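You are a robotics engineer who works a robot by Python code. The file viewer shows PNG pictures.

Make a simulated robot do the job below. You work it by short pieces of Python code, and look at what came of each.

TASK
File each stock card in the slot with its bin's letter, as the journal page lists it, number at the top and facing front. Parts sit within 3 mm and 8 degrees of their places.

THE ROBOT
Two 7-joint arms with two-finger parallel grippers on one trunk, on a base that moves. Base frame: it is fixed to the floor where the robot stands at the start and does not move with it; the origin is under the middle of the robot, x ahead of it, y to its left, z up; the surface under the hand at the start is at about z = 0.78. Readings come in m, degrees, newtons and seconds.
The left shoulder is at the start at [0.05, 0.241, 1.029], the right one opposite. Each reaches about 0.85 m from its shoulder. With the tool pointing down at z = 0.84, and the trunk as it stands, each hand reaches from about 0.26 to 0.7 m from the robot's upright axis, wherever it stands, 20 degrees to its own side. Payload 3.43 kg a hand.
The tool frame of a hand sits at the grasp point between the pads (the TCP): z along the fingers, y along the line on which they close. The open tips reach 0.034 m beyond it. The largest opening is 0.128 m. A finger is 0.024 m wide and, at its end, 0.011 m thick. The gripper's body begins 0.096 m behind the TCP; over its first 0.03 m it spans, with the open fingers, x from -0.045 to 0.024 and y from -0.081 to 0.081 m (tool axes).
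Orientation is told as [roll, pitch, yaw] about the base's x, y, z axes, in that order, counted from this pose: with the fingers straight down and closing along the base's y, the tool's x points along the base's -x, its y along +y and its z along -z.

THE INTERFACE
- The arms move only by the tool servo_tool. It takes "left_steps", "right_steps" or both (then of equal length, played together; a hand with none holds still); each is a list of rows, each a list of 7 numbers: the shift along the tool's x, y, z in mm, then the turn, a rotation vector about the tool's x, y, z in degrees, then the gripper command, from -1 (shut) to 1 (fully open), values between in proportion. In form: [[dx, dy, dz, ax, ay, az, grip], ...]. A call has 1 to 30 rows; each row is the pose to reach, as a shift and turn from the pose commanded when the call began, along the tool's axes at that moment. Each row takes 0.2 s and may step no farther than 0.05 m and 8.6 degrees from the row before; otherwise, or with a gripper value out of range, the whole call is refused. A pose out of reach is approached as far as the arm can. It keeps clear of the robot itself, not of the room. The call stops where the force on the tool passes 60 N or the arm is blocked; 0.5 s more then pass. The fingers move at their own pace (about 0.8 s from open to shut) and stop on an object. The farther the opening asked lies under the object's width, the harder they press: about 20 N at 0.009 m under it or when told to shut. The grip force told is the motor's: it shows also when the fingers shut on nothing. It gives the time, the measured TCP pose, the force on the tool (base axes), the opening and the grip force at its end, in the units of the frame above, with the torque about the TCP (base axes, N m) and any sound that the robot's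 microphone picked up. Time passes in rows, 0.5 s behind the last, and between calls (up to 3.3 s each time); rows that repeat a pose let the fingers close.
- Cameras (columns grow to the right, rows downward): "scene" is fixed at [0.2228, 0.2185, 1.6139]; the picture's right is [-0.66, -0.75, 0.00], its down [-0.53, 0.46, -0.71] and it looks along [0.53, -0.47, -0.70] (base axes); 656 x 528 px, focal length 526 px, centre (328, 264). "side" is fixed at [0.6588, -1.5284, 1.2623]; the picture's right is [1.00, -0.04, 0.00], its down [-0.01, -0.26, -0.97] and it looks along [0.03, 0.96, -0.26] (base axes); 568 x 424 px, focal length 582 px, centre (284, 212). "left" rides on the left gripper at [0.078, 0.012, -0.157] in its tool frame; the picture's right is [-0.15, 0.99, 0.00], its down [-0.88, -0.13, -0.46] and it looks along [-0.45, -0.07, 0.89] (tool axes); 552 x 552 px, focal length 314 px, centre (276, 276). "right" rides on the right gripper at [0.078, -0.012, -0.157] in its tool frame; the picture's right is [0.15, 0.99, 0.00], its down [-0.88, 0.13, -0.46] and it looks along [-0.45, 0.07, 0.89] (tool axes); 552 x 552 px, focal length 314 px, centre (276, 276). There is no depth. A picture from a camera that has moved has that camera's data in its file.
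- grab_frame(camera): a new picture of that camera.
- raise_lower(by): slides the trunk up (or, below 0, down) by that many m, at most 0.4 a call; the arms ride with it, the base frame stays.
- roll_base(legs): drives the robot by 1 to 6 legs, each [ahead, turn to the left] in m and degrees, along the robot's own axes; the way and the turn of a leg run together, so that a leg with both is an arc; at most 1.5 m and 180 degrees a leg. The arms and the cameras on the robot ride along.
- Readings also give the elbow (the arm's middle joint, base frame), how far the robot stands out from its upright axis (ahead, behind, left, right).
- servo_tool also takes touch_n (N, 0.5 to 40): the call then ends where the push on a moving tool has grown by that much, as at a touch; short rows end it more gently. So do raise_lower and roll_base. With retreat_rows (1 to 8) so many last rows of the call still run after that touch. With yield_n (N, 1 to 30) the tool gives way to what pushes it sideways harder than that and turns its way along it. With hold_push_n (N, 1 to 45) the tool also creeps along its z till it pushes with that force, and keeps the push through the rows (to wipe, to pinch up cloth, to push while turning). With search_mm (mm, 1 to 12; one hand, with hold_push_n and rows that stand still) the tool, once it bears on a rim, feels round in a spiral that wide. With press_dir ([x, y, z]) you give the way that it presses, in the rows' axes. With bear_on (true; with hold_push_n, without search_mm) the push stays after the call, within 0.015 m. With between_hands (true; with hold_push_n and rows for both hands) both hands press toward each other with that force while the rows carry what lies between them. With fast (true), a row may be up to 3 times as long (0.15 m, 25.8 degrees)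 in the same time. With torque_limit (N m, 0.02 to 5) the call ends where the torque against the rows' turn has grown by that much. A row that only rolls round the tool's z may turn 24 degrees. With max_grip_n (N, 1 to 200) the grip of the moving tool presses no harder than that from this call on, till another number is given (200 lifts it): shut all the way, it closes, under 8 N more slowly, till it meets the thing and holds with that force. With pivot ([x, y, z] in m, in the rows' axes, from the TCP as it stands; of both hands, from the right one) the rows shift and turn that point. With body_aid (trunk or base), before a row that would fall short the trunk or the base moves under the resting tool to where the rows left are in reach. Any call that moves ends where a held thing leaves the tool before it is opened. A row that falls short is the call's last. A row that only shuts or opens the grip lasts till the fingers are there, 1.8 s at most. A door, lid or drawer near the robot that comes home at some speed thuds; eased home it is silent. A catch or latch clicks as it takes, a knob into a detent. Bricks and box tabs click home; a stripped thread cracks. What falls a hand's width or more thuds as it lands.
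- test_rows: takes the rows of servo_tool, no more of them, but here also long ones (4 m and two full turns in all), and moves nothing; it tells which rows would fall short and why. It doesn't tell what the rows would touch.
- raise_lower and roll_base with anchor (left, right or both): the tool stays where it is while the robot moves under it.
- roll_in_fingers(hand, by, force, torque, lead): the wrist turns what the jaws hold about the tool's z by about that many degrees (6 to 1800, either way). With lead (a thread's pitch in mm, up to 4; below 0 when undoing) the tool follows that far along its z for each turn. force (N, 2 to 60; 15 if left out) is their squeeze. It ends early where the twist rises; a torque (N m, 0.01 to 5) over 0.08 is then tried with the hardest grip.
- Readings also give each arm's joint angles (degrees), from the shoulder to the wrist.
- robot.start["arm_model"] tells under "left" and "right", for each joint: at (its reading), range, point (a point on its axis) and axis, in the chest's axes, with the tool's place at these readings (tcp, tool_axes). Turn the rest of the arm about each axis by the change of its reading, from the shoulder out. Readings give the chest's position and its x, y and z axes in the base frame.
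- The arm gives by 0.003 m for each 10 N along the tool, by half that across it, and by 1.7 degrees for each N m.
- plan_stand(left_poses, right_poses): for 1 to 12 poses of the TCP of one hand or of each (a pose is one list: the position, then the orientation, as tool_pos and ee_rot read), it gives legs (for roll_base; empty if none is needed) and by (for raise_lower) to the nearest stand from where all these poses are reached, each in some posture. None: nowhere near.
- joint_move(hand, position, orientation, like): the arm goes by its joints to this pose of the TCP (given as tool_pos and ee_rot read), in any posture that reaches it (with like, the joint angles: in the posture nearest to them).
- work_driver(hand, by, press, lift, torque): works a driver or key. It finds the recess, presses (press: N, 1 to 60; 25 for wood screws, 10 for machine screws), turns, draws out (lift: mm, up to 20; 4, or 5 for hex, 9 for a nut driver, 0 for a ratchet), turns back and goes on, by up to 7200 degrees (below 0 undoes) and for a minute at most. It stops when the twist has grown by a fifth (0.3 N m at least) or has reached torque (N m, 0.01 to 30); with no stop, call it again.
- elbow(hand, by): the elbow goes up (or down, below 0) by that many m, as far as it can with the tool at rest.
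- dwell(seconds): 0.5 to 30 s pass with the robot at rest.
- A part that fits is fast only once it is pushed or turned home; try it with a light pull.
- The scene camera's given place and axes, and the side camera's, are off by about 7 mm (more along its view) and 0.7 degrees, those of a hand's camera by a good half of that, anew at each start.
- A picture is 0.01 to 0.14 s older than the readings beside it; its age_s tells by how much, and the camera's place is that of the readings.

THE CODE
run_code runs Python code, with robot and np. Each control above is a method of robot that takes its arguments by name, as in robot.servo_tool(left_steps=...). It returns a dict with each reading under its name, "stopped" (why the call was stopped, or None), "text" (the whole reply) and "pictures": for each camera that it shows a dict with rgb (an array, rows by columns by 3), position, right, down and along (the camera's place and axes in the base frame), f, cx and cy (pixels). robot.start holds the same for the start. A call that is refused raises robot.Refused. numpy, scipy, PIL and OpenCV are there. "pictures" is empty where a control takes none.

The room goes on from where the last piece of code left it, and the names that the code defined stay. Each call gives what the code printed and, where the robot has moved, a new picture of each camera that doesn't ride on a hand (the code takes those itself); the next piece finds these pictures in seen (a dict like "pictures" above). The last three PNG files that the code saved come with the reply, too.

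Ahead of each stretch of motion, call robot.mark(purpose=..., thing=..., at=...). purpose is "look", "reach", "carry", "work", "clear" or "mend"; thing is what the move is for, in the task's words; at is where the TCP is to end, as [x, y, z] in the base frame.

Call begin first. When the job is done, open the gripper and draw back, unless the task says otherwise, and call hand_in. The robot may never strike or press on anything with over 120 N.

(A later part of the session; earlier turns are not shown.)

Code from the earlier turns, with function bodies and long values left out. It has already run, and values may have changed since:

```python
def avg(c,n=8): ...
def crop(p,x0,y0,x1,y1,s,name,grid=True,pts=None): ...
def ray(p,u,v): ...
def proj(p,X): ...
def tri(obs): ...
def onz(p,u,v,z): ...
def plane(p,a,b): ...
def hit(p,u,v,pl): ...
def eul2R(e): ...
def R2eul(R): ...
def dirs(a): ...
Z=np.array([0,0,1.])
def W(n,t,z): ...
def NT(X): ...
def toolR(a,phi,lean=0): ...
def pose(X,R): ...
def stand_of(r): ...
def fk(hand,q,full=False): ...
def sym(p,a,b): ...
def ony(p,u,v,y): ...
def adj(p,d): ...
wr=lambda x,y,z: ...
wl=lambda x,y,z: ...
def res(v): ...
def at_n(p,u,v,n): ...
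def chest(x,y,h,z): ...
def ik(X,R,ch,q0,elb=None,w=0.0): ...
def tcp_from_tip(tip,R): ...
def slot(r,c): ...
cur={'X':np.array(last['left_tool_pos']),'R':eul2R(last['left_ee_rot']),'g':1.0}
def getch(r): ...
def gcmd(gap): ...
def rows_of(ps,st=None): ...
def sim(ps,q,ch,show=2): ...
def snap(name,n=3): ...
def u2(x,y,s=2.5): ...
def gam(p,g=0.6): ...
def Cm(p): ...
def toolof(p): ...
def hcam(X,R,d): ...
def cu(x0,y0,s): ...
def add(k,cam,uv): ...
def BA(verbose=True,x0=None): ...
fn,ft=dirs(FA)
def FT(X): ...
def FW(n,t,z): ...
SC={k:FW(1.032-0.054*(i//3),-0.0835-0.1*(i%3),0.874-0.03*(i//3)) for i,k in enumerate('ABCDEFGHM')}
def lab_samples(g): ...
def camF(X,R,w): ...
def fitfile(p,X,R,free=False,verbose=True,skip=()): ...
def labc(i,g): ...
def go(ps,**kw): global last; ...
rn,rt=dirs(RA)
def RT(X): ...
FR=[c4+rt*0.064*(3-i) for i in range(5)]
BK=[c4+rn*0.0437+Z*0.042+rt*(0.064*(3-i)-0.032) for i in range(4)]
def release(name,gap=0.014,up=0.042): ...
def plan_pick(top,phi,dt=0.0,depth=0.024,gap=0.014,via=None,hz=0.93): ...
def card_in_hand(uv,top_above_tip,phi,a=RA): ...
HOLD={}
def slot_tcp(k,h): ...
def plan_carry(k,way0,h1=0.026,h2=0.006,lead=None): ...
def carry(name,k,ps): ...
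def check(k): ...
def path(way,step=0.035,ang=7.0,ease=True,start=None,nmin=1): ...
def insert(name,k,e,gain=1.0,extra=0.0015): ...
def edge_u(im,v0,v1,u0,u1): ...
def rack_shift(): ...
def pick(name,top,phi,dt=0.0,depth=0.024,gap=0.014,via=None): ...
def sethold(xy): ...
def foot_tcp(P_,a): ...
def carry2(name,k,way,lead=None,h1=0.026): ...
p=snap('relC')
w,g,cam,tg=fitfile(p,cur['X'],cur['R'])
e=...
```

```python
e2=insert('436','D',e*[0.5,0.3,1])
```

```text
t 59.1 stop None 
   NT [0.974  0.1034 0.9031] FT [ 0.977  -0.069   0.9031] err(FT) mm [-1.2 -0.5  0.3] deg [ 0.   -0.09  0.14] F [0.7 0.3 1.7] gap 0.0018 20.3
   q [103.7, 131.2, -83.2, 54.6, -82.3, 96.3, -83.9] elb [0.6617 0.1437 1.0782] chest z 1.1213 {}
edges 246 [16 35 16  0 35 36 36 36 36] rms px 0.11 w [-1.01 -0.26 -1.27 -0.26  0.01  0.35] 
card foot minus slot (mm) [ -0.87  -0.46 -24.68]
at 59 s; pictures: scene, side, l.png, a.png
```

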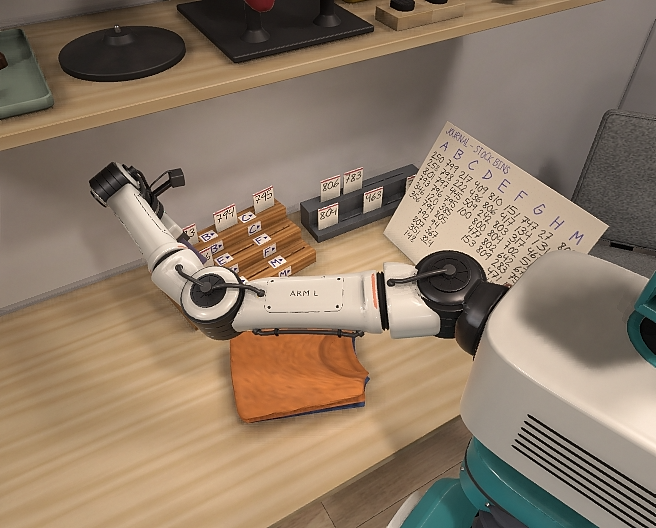

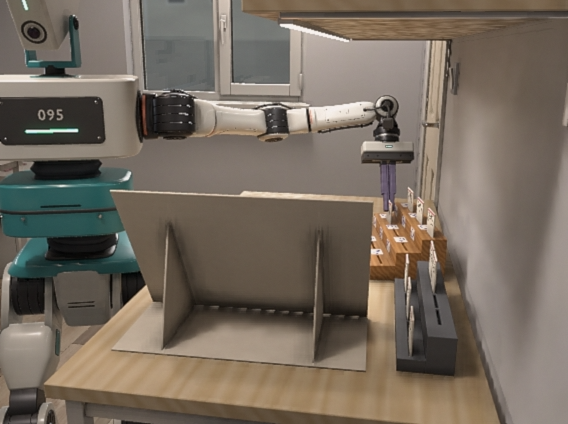

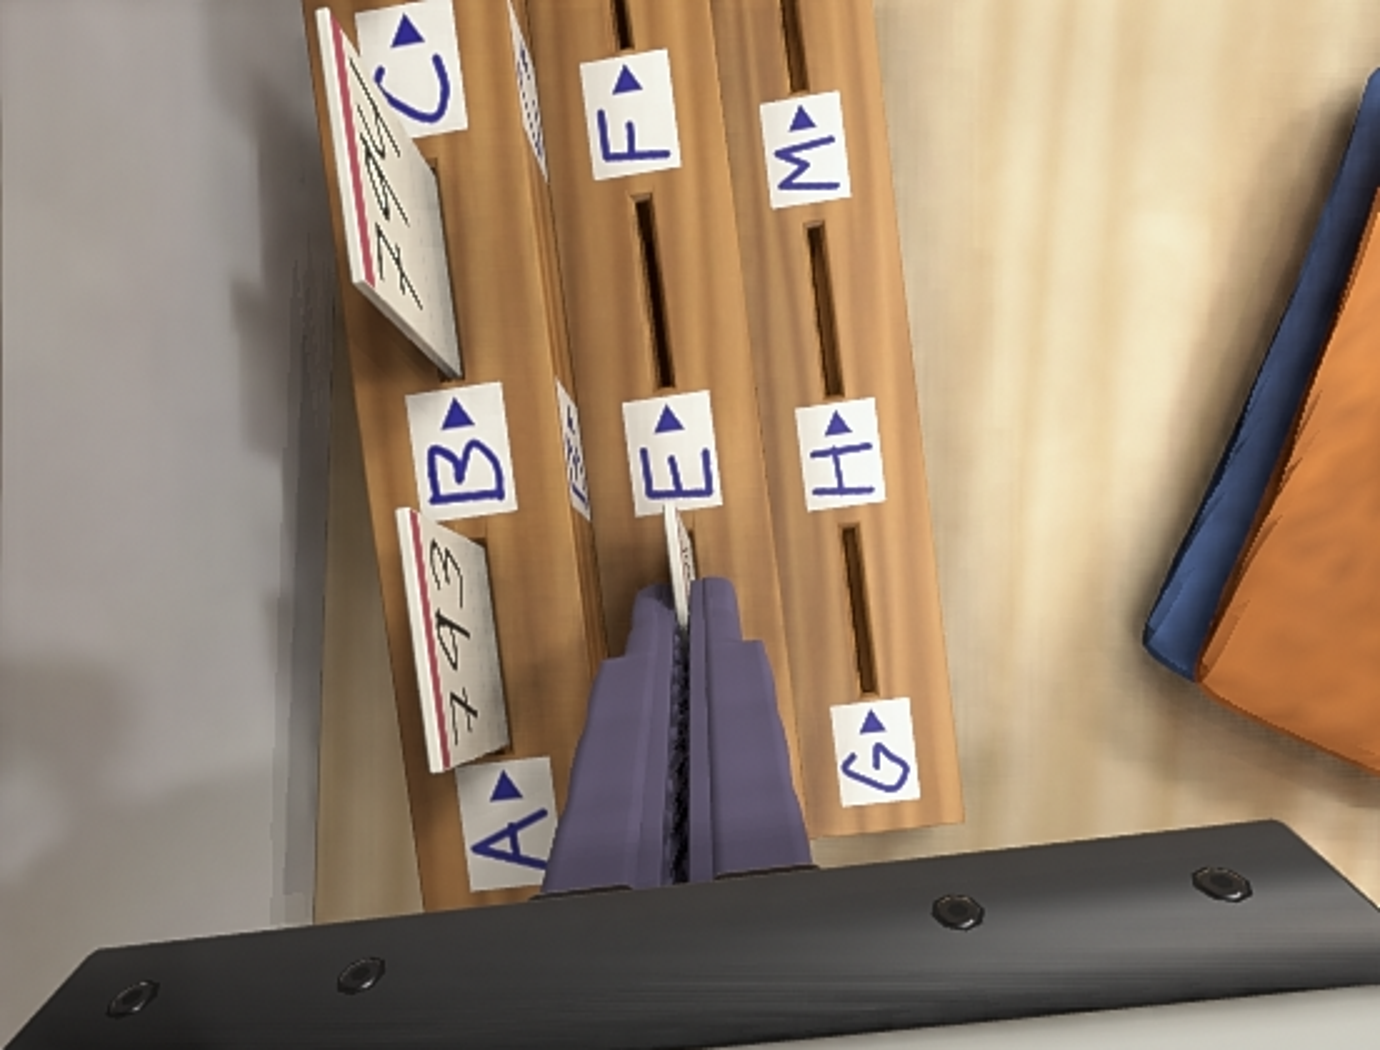

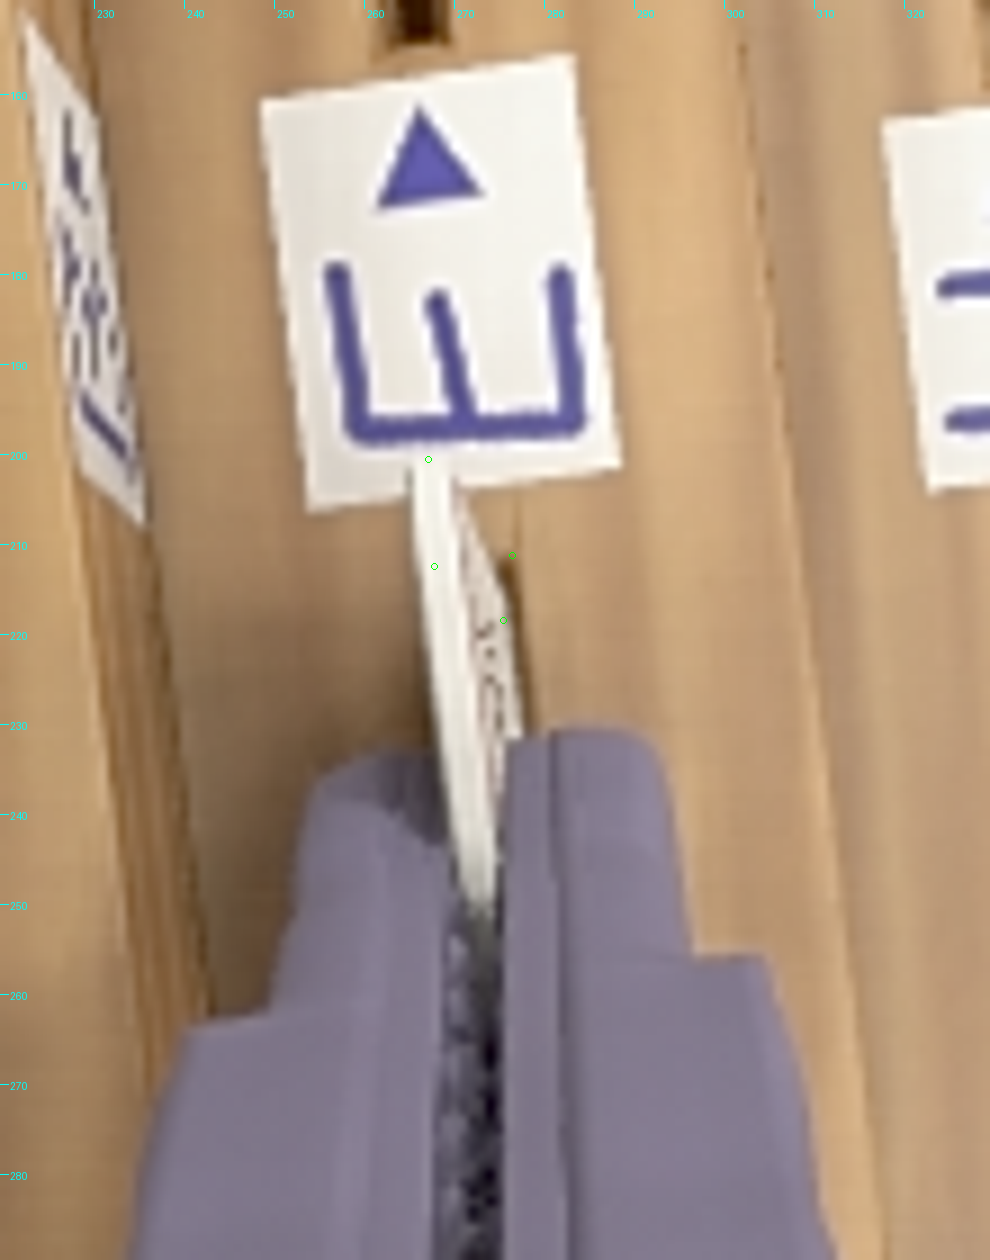

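```python
release('436',up=0.042)
p=snap('relD');w,g,cam,tg=fitfile(p,cur['X'],cur['R']);crop(gam(p),200,130,350,370,5,'b.png',pts=proj(cam,np.array([SC['D']+Z*.051+ft*s for s in(-.027,.027)])))
pick('806',BK[0],22,gap=0.014,via=[(tcp_from_tip(W(1.015,-0.10,0.934),toolR(-7,23)),toolR(-7,23),gcmd(.014))])
```

```text
t 60.8 stop None 
   NT [0.9753 0.1042 0.9435] FT [ 0.9785 -0.0685  0.9435] err(FT) mm [ 0.3  0.1 -1.3] deg [ 0.   -0.09  0.14] F [ 0.6  0.2 -0.1] gap 0.0139 0.0
   q [99.6, 129.7, -75.2, 53.7, -83.1, 101.4, -82.1] elb [0.6679 0.1435 1.0943] chest z 1.1177 {}
edges 267 [ 9 36 32 19 35 36 28 36 36] rms px 0.17 w [-0.85  0.17 -2.09 -0.19 -0.06  0.32] 
rack shift mm at t=-0.52, -0.22: 2.93 0.24
tips [0.98  0.067 0.917] [0.986 0.03  0.923] [ 0.993 -0.008  0.927] [ 1.002 -0.045  0.931] [ 1.01  -0.082  0.933] [ 1.021 -0.118  0.935] [ 1.036 -0.155  0.936] [ 1.051 -0.191  0.937] [ 1.059 -0.227  0.937] [ 1.058 -0.256  0.928] [ 1.058 -0.269  0.921] [ 1.058 -0.269  0.909] [ 1.058 -0.269  0.895] [ 1.058 -0.269  0.885] [ 1.058 -0.269  0.881] [ 1.058 -0.269  0.881]
t 64.6 stop None 
   NT [ 1.0572 -0.2557  0.9104] FT [ 0.996  -0.4372  0.9104] err(FT) mm [-1.   0.6 -1.6] deg [-0.08  0.11 -0.29] F [-0.4  0.4  0.2] gap 0.002 20.0
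   q [86.9, 89.5, -84.0, 49.2, -72.7, 81.1, -61.0] elb [ 0.7891 -0.0325  1.119 ] chest z 1.1177 {}
{'phi': 22, 'dt': -0.0, 'dn': 0.0, 'below': np.float64(0.05037574894472911), 'above': np.float64(0.025624251055270886)}
at 65 s; pictures: scene, side, b.png, l.png, a.png
```

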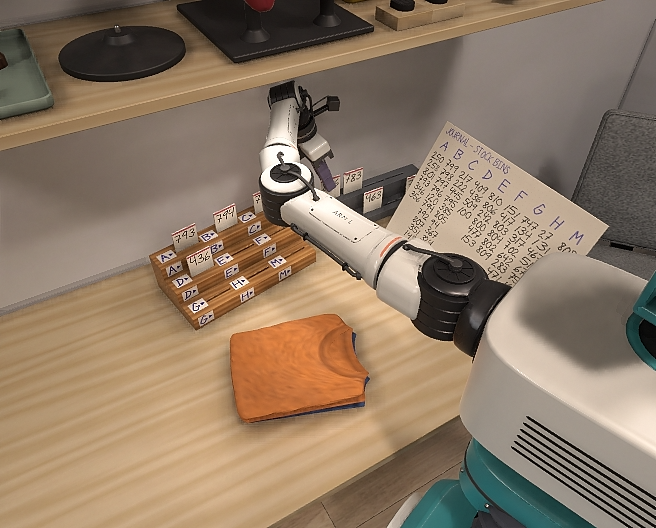

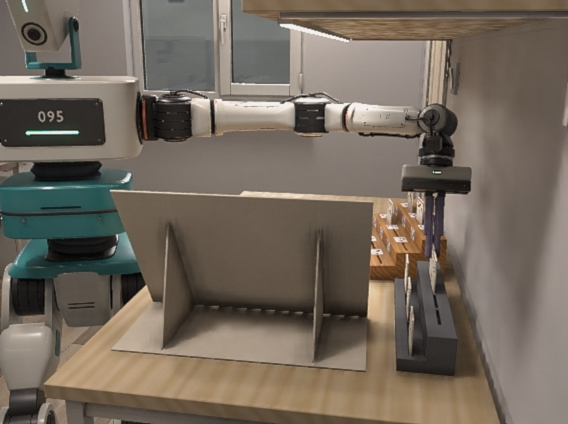

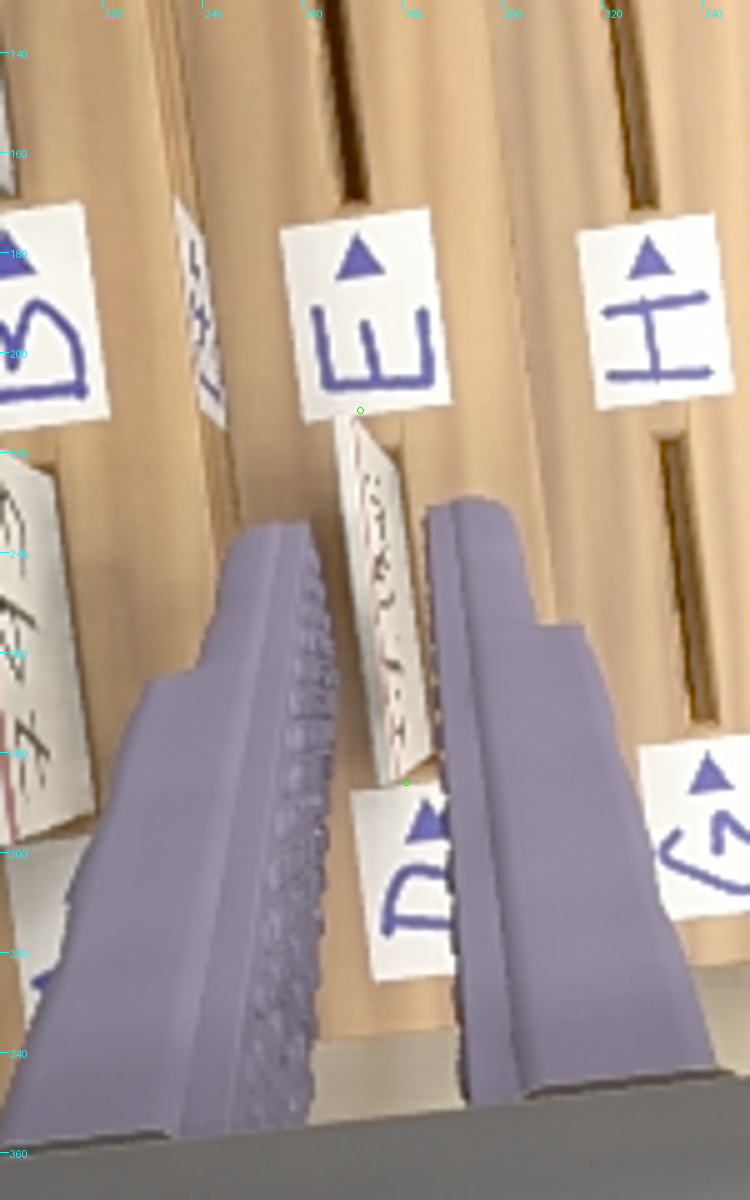

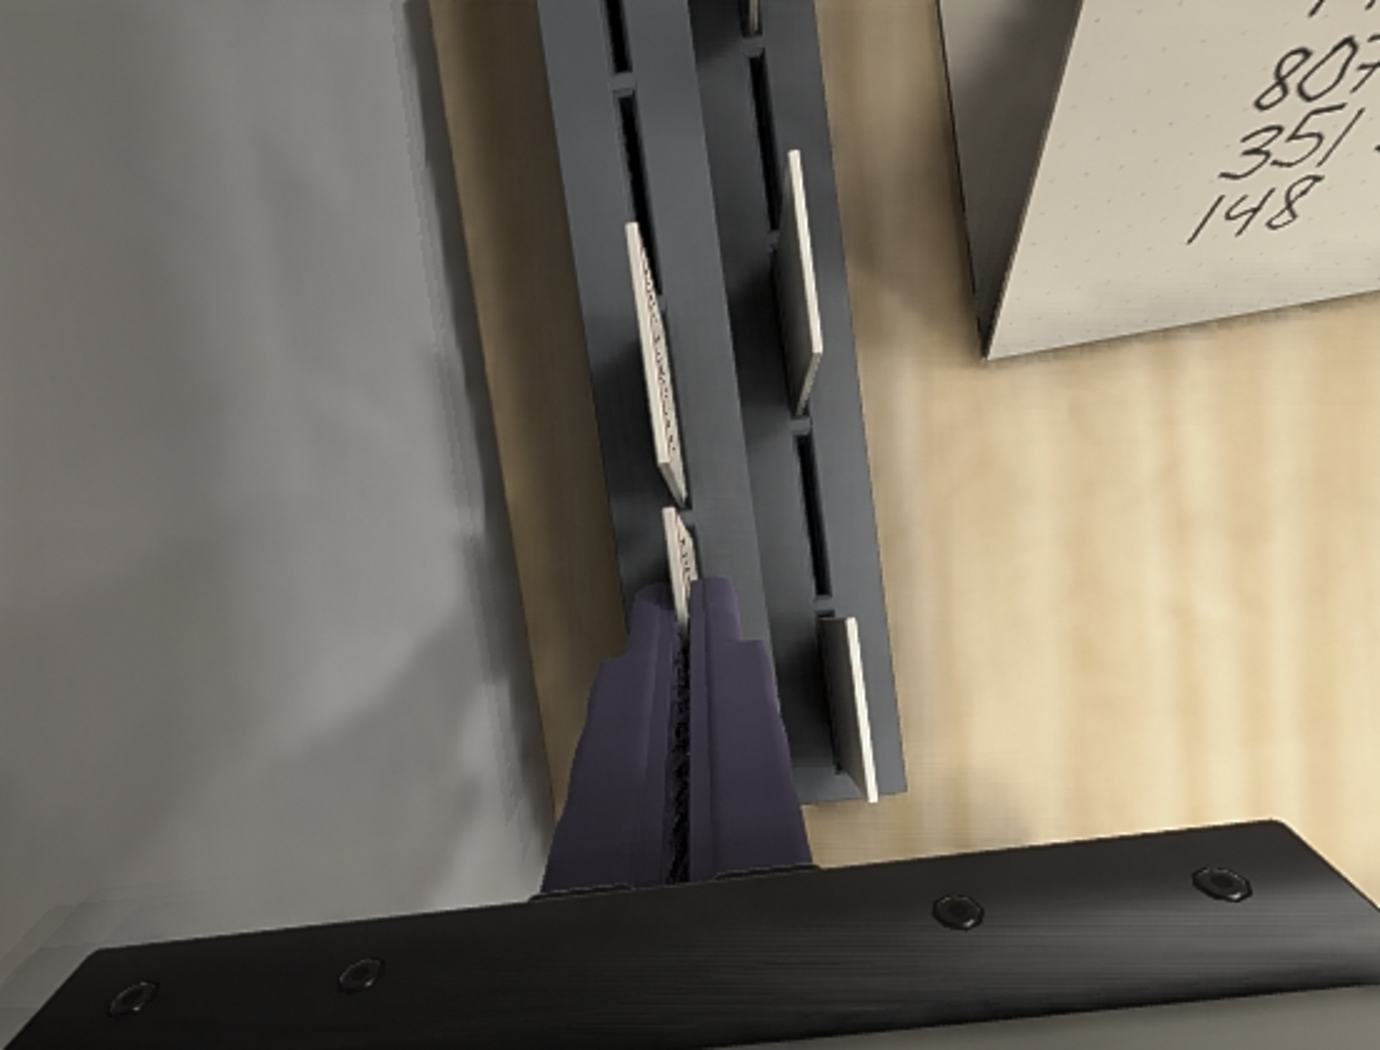

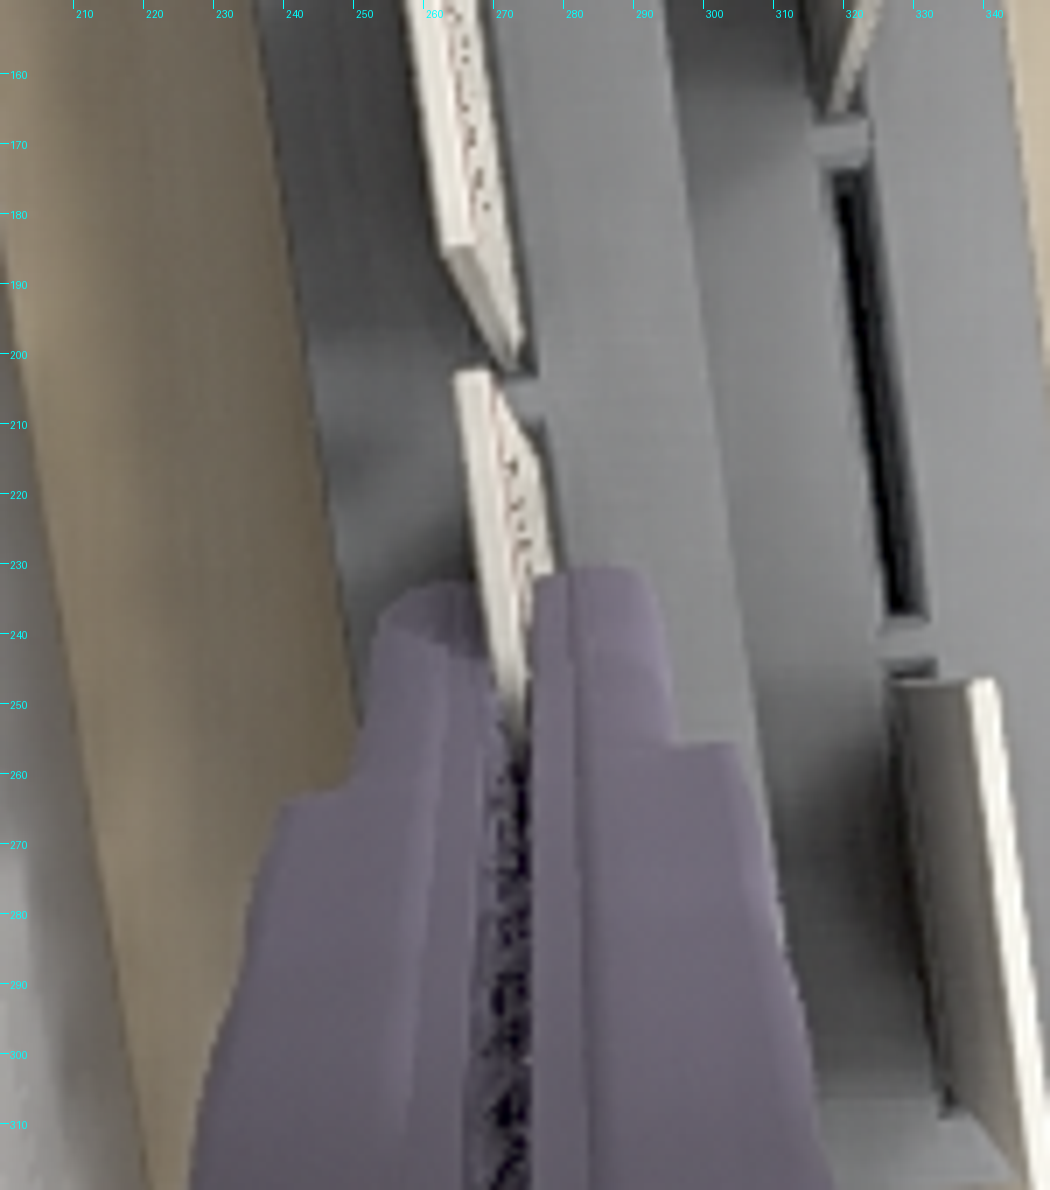

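```python
OFF=np.array([-0.0006,-0.0003,-0.0018])
sethold((472,370));HOLD['below']=0.0511
e=carry2('806','E',lambda Xg,Rp:[foot_tcp(W(1.038,-0.245,0.887),-10.5),foot_tcp(W(1.014,-0.17,0.888),-6)])
```

```text
{'phi': 22, 'dt': -0.000213907145838816, 'dn': -6.820319853290271e-05, 'below': np.float64(0.05037574894472911), 'above': np.float64(0.025624251055270886)}
foot [ 1.058 -0.269  0.835] [ 1.057 -0.269  0.846] [ 1.057 -0.268  0.868] [ 1.036 -0.241  0.887] [ 1.022 -0.206  0.888] [ 1.014 -0.168  0.888] [ 1.01  -0.13   0.886] [ 1.007 -0.091  0.882] [ 1.004 -0.053  0.877] [ 0.998 -0.022  0.874] [ 0.996 -0.009  0.872] [ 0.996 -0.009  0.864] [ 0.996 -0.009  0.856] [ 0.996 -0.009  0.852]
14 every row is in reach
t 67.7 stop None 
   NT [0.9926 0.0057 0.9354] FT [ 0.9782 -0.1685  0.9354] err(FT) mm [-0.5  1.8  1. ] deg [-0.1   0.19 -0.18] F [ 0.1  0.4 -0.6] gap 0.0017 20.4
   q [97.9, 126.0, -81.2, 67.7, -79.7, 93.6, -65.8] elb [0.6858 0.13   1.0943] chest z 1.1136 {}
edges 155 [ 0 13 36  0  0 34  0 36 36] rms px 0.12 w [-0.95  0.81 -0.25 -0.23  0.16  0.09] 
card foot minus slot (mm) [-0.56  0.78  7.6 ]
at 68 s; pictures: scene, side, l.png, a.png
```

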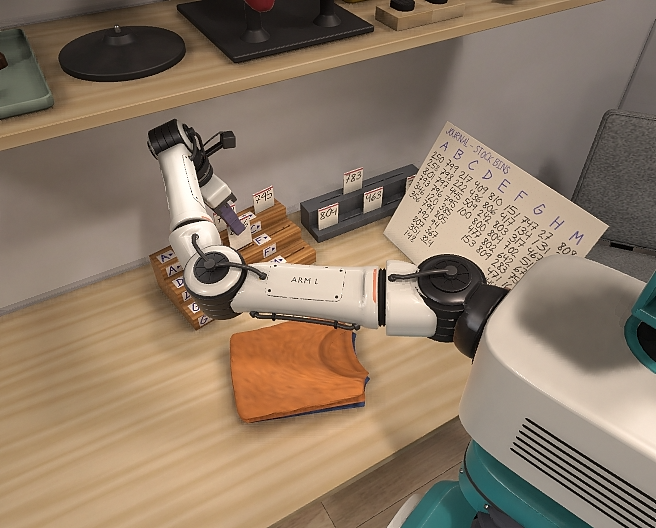

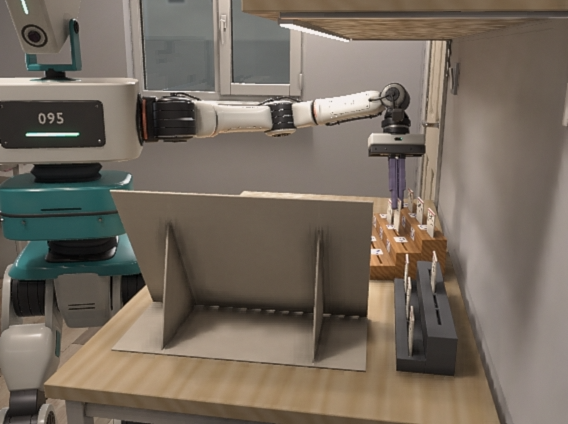

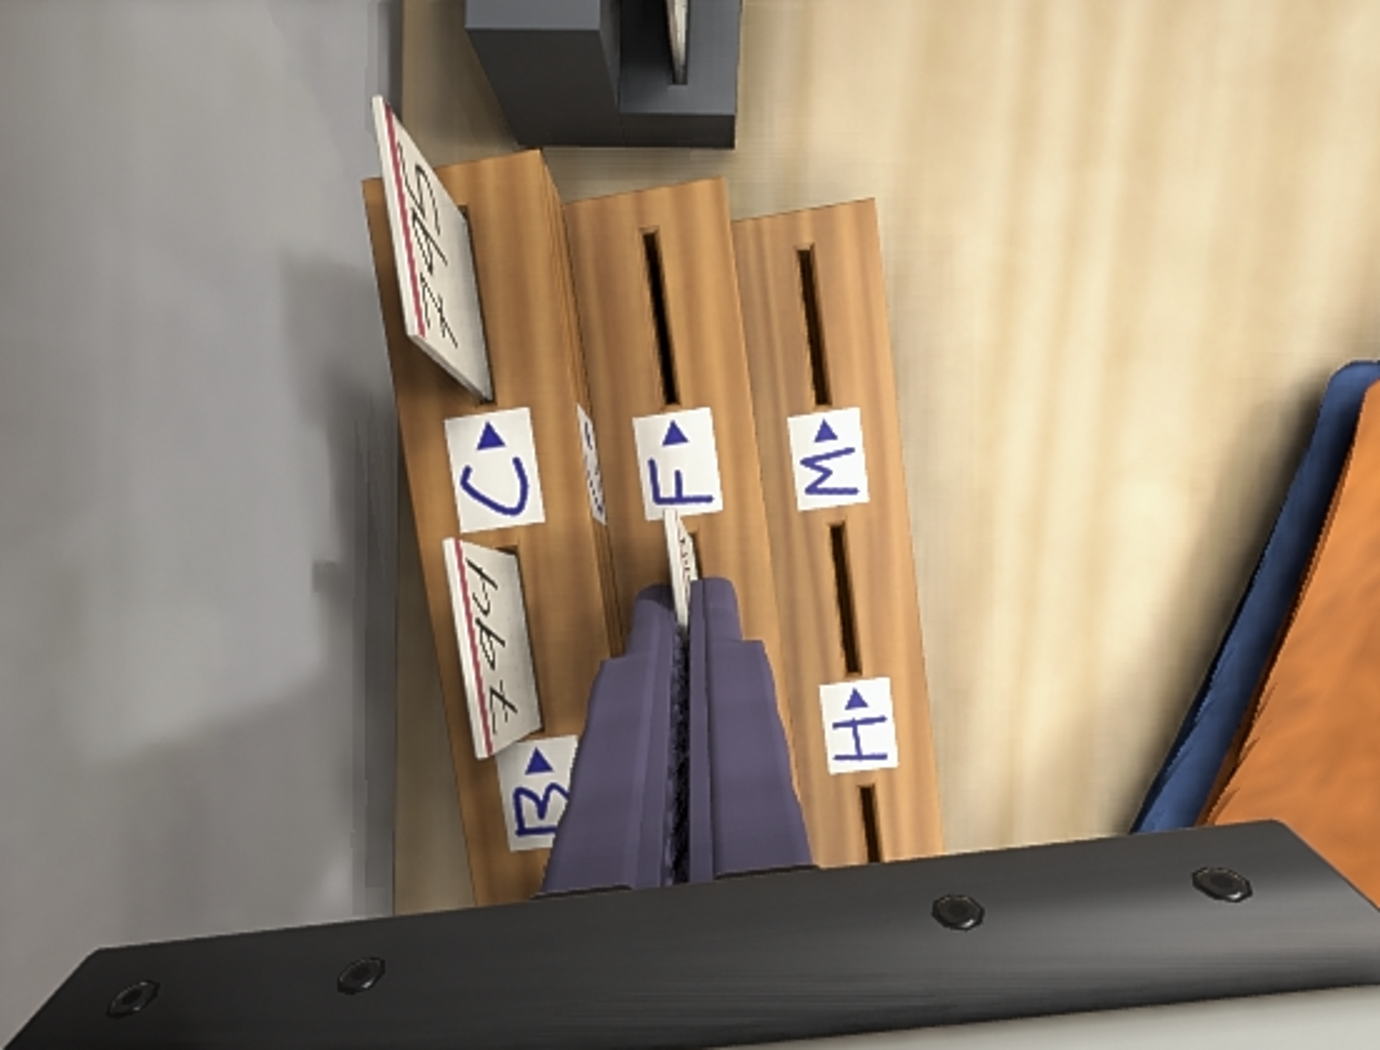

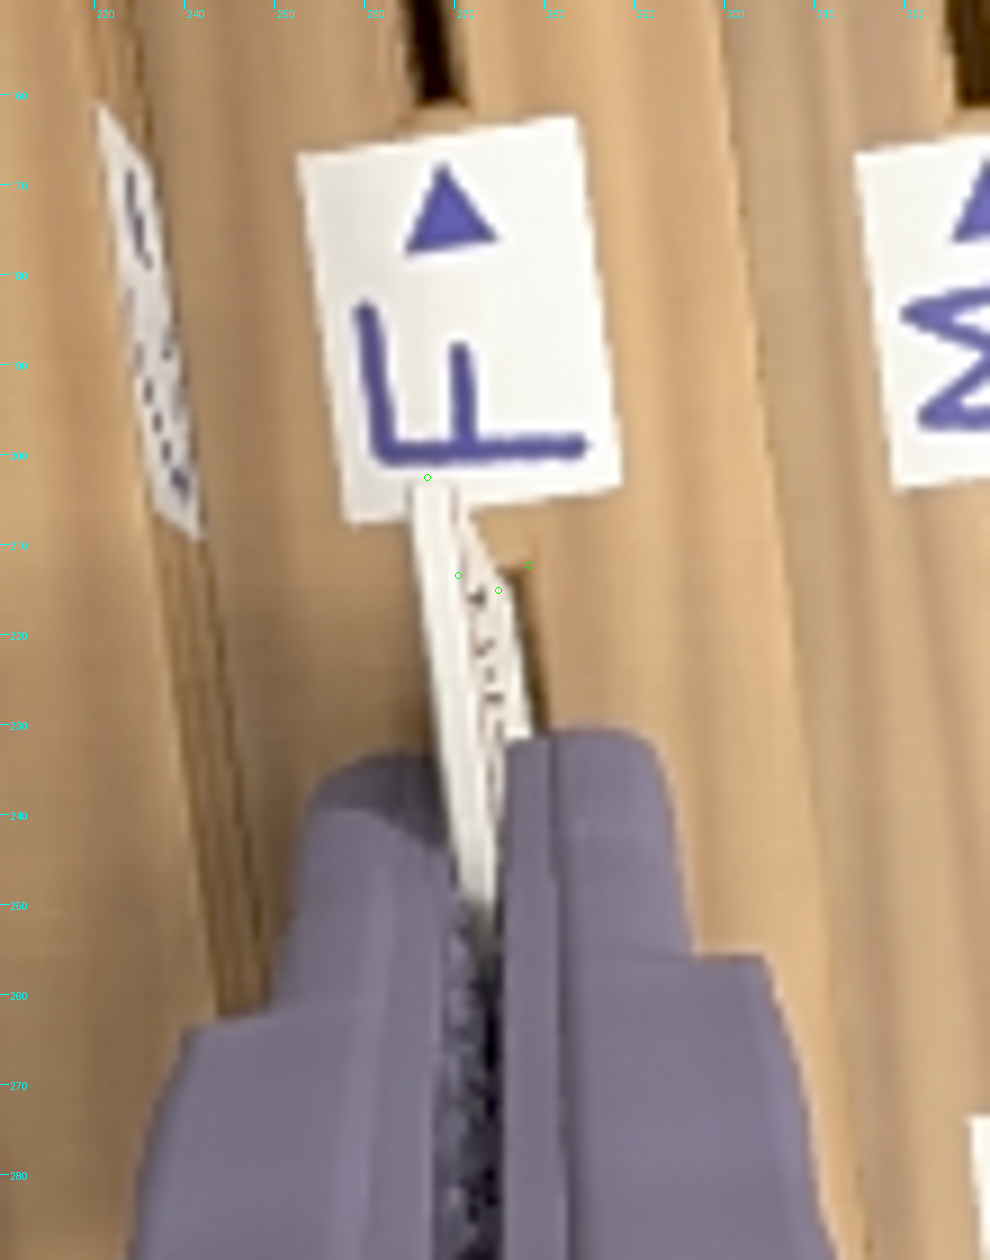

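```python
def ins(name,k,e): return insert(name,k,np.array([e[0]*0.5,e[1]*0.1,(e[2]+0.006)/2]))
e2=ins('806','E',e)
```

```text
t 69.8 stop None 
   NT [0.9932 0.0056 0.902 ] FT [ 0.9788 -0.1686  0.902 ] err(FT) mm [-0.2  1.7 -0.1] deg [-0.1   0.19 -0.18] F [0.3 0.8 2.3] gap 0.0017 19.9
   q [103.4, 126.8, -88.3, 67.9, -81.6, 90.2, -67.3] elb [0.6819 0.1297 1.0819] chest z 1.1208 {}
edges 157 [ 0 13 36  0  0 36  0 36 36] rms px 0.11 w [-0.36  0.51 -0.58 -0.29  0.2   0.07] 
card foot minus slot (mm) [  0.24   0.32 -25.02]
at 70 s; pictures: scene, side, l.png, a.png
```

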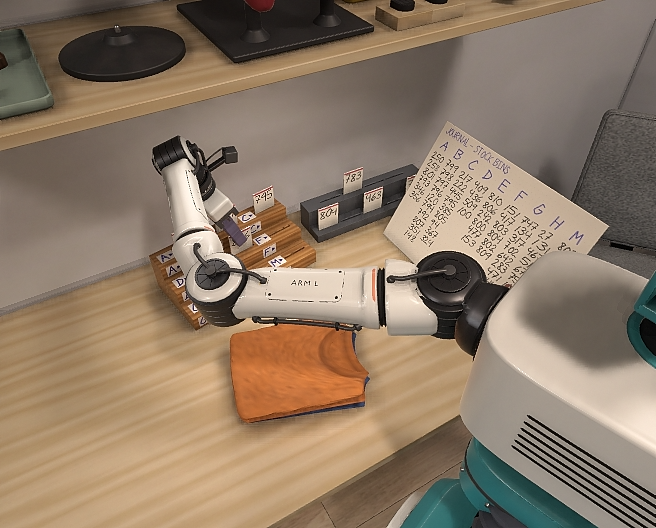

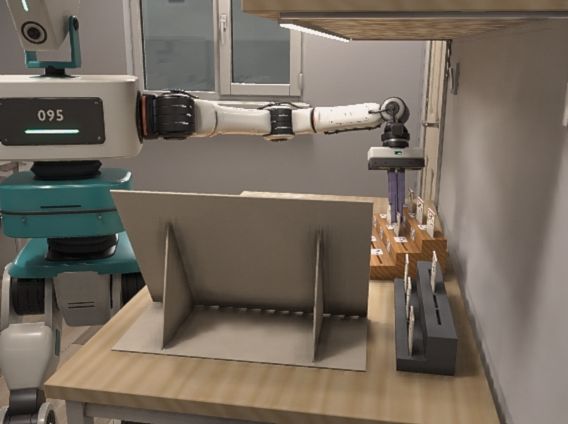

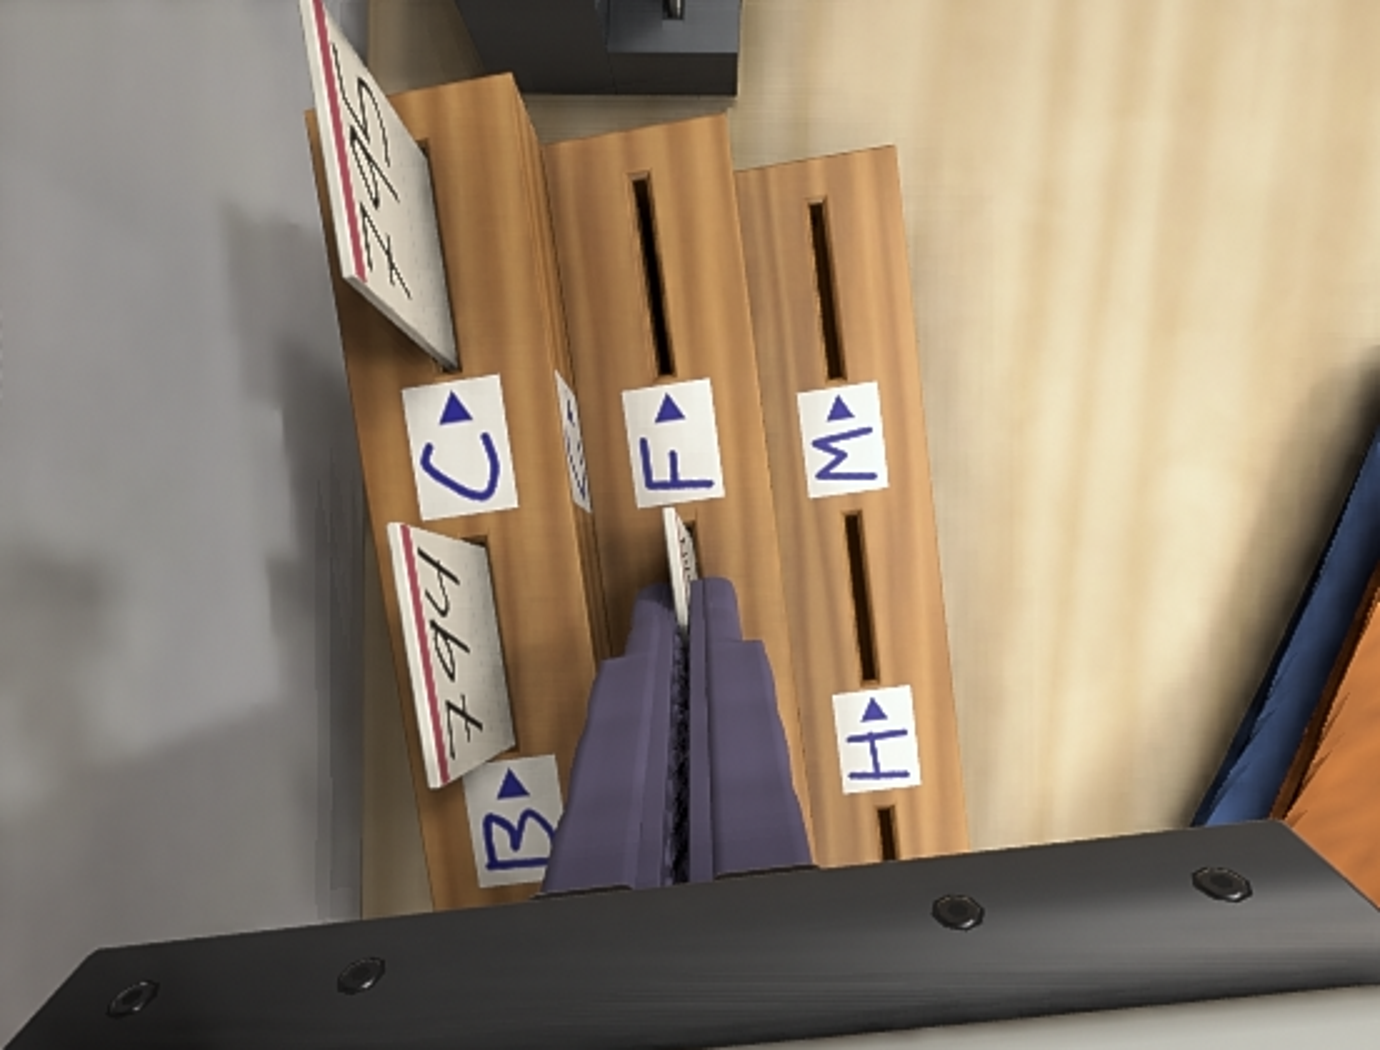

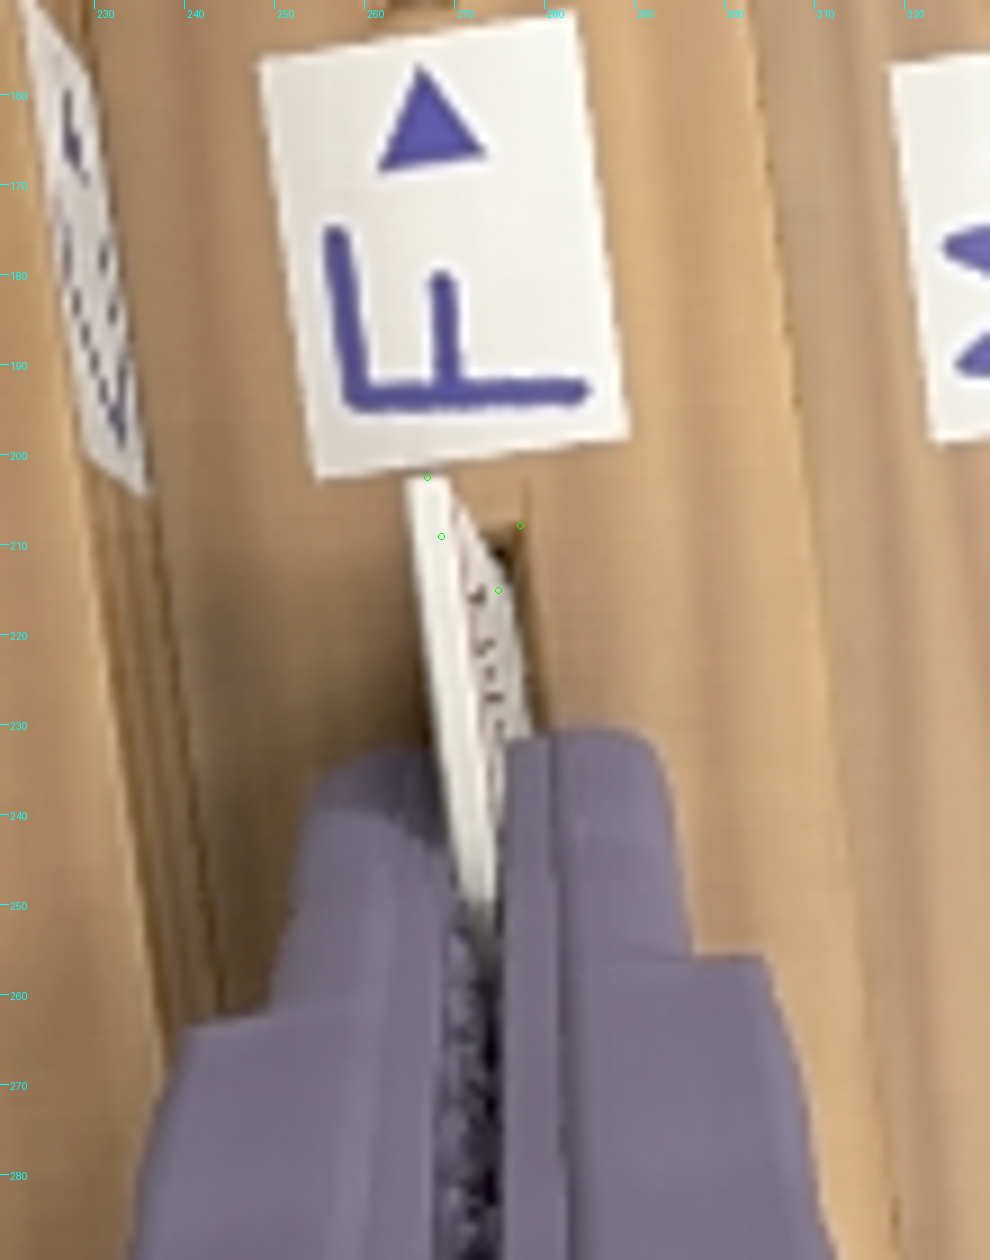

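```python
def after(k):
    p=snap('rel'+k);w,g,cam,tg=fitfile(p,cur['X'],cur['R']);crop(gam(p),200,130,350,370,5,'b.png',pts=proj(cam,np.array([SC[k]+Z*.051+ft*s for s in(-.027,.027)])))
release('806',up=0.042);after('E')
pick('804',FR[0],22,gap=0.012,via=[(tcp_from_tip(W(1.008,-0.11,0.914),toolR(-6,22)),toolR(-6,22),gcmd(.012))])
```

```text
t 71.5 stop None 
   NT [0.9933 0.0033 0.9438] FT [ 0.9785 -0.1709  0.9438] err(FT) mm [-0.5 -0.6 -0.3] deg [-0.1   0.09 -0.14] F [ 0.8 -0.8  0. ] gap 0.014 0.0
   q [100.2, 125.5, -80.4, 67.4, -81.9, 95.4, -65.5] elb [0.69   0.1289 1.0933] chest z 1.1206 {}
edges 168 [ 0 10 36  0 19 36  0 31 36] rms px 0.19 w [-0.59  0.29 -1.27 -0.26  0.19  0.07] 
rack shift mm at t=-0.52, -0.22: 2.83 0.01
tips [ 0.999 -0.033  0.913] [ 1.004 -0.073  0.914] [ 1.008 -0.113  0.914] [ 1.012 -0.153  0.908] [ 1.015 -0.192  0.896] [ 1.014 -0.223  0.885] [ 1.014 -0.237  0.879] [ 1.014 -0.237  0.867] [ 1.014 -0.237  0.853] [ 1.014 -0.237  0.843] [ 1.014 -0.237  0.838] [ 1.014 -0.237  0.838]
t 74.8 stop None 
   NT [ 1.0137 -0.2249  0.8708] FT [ 0.9585 -0.3992  0.8708] err(FT) mm [-0.9 -1.   0.8] deg [ 0.23  0.15 -0.02] F [-0.4 -0.2 -0.1] gap 0.0021 20.1
   q [95.8, 101.7, -99.4, 68.3, -71.7, 73.4, -55.8] elb [0.7655 0.0292 1.1091] chest z 1.117 {}
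{'phi': 22, 'dt': -0.0, 'dn': 0.0, 'below': np.float64(0.05277574894472918), 'above': np.float64(0.023224251055270817)}
at 75 s; pictures: scene, side, b.png, l.png, a.png
```

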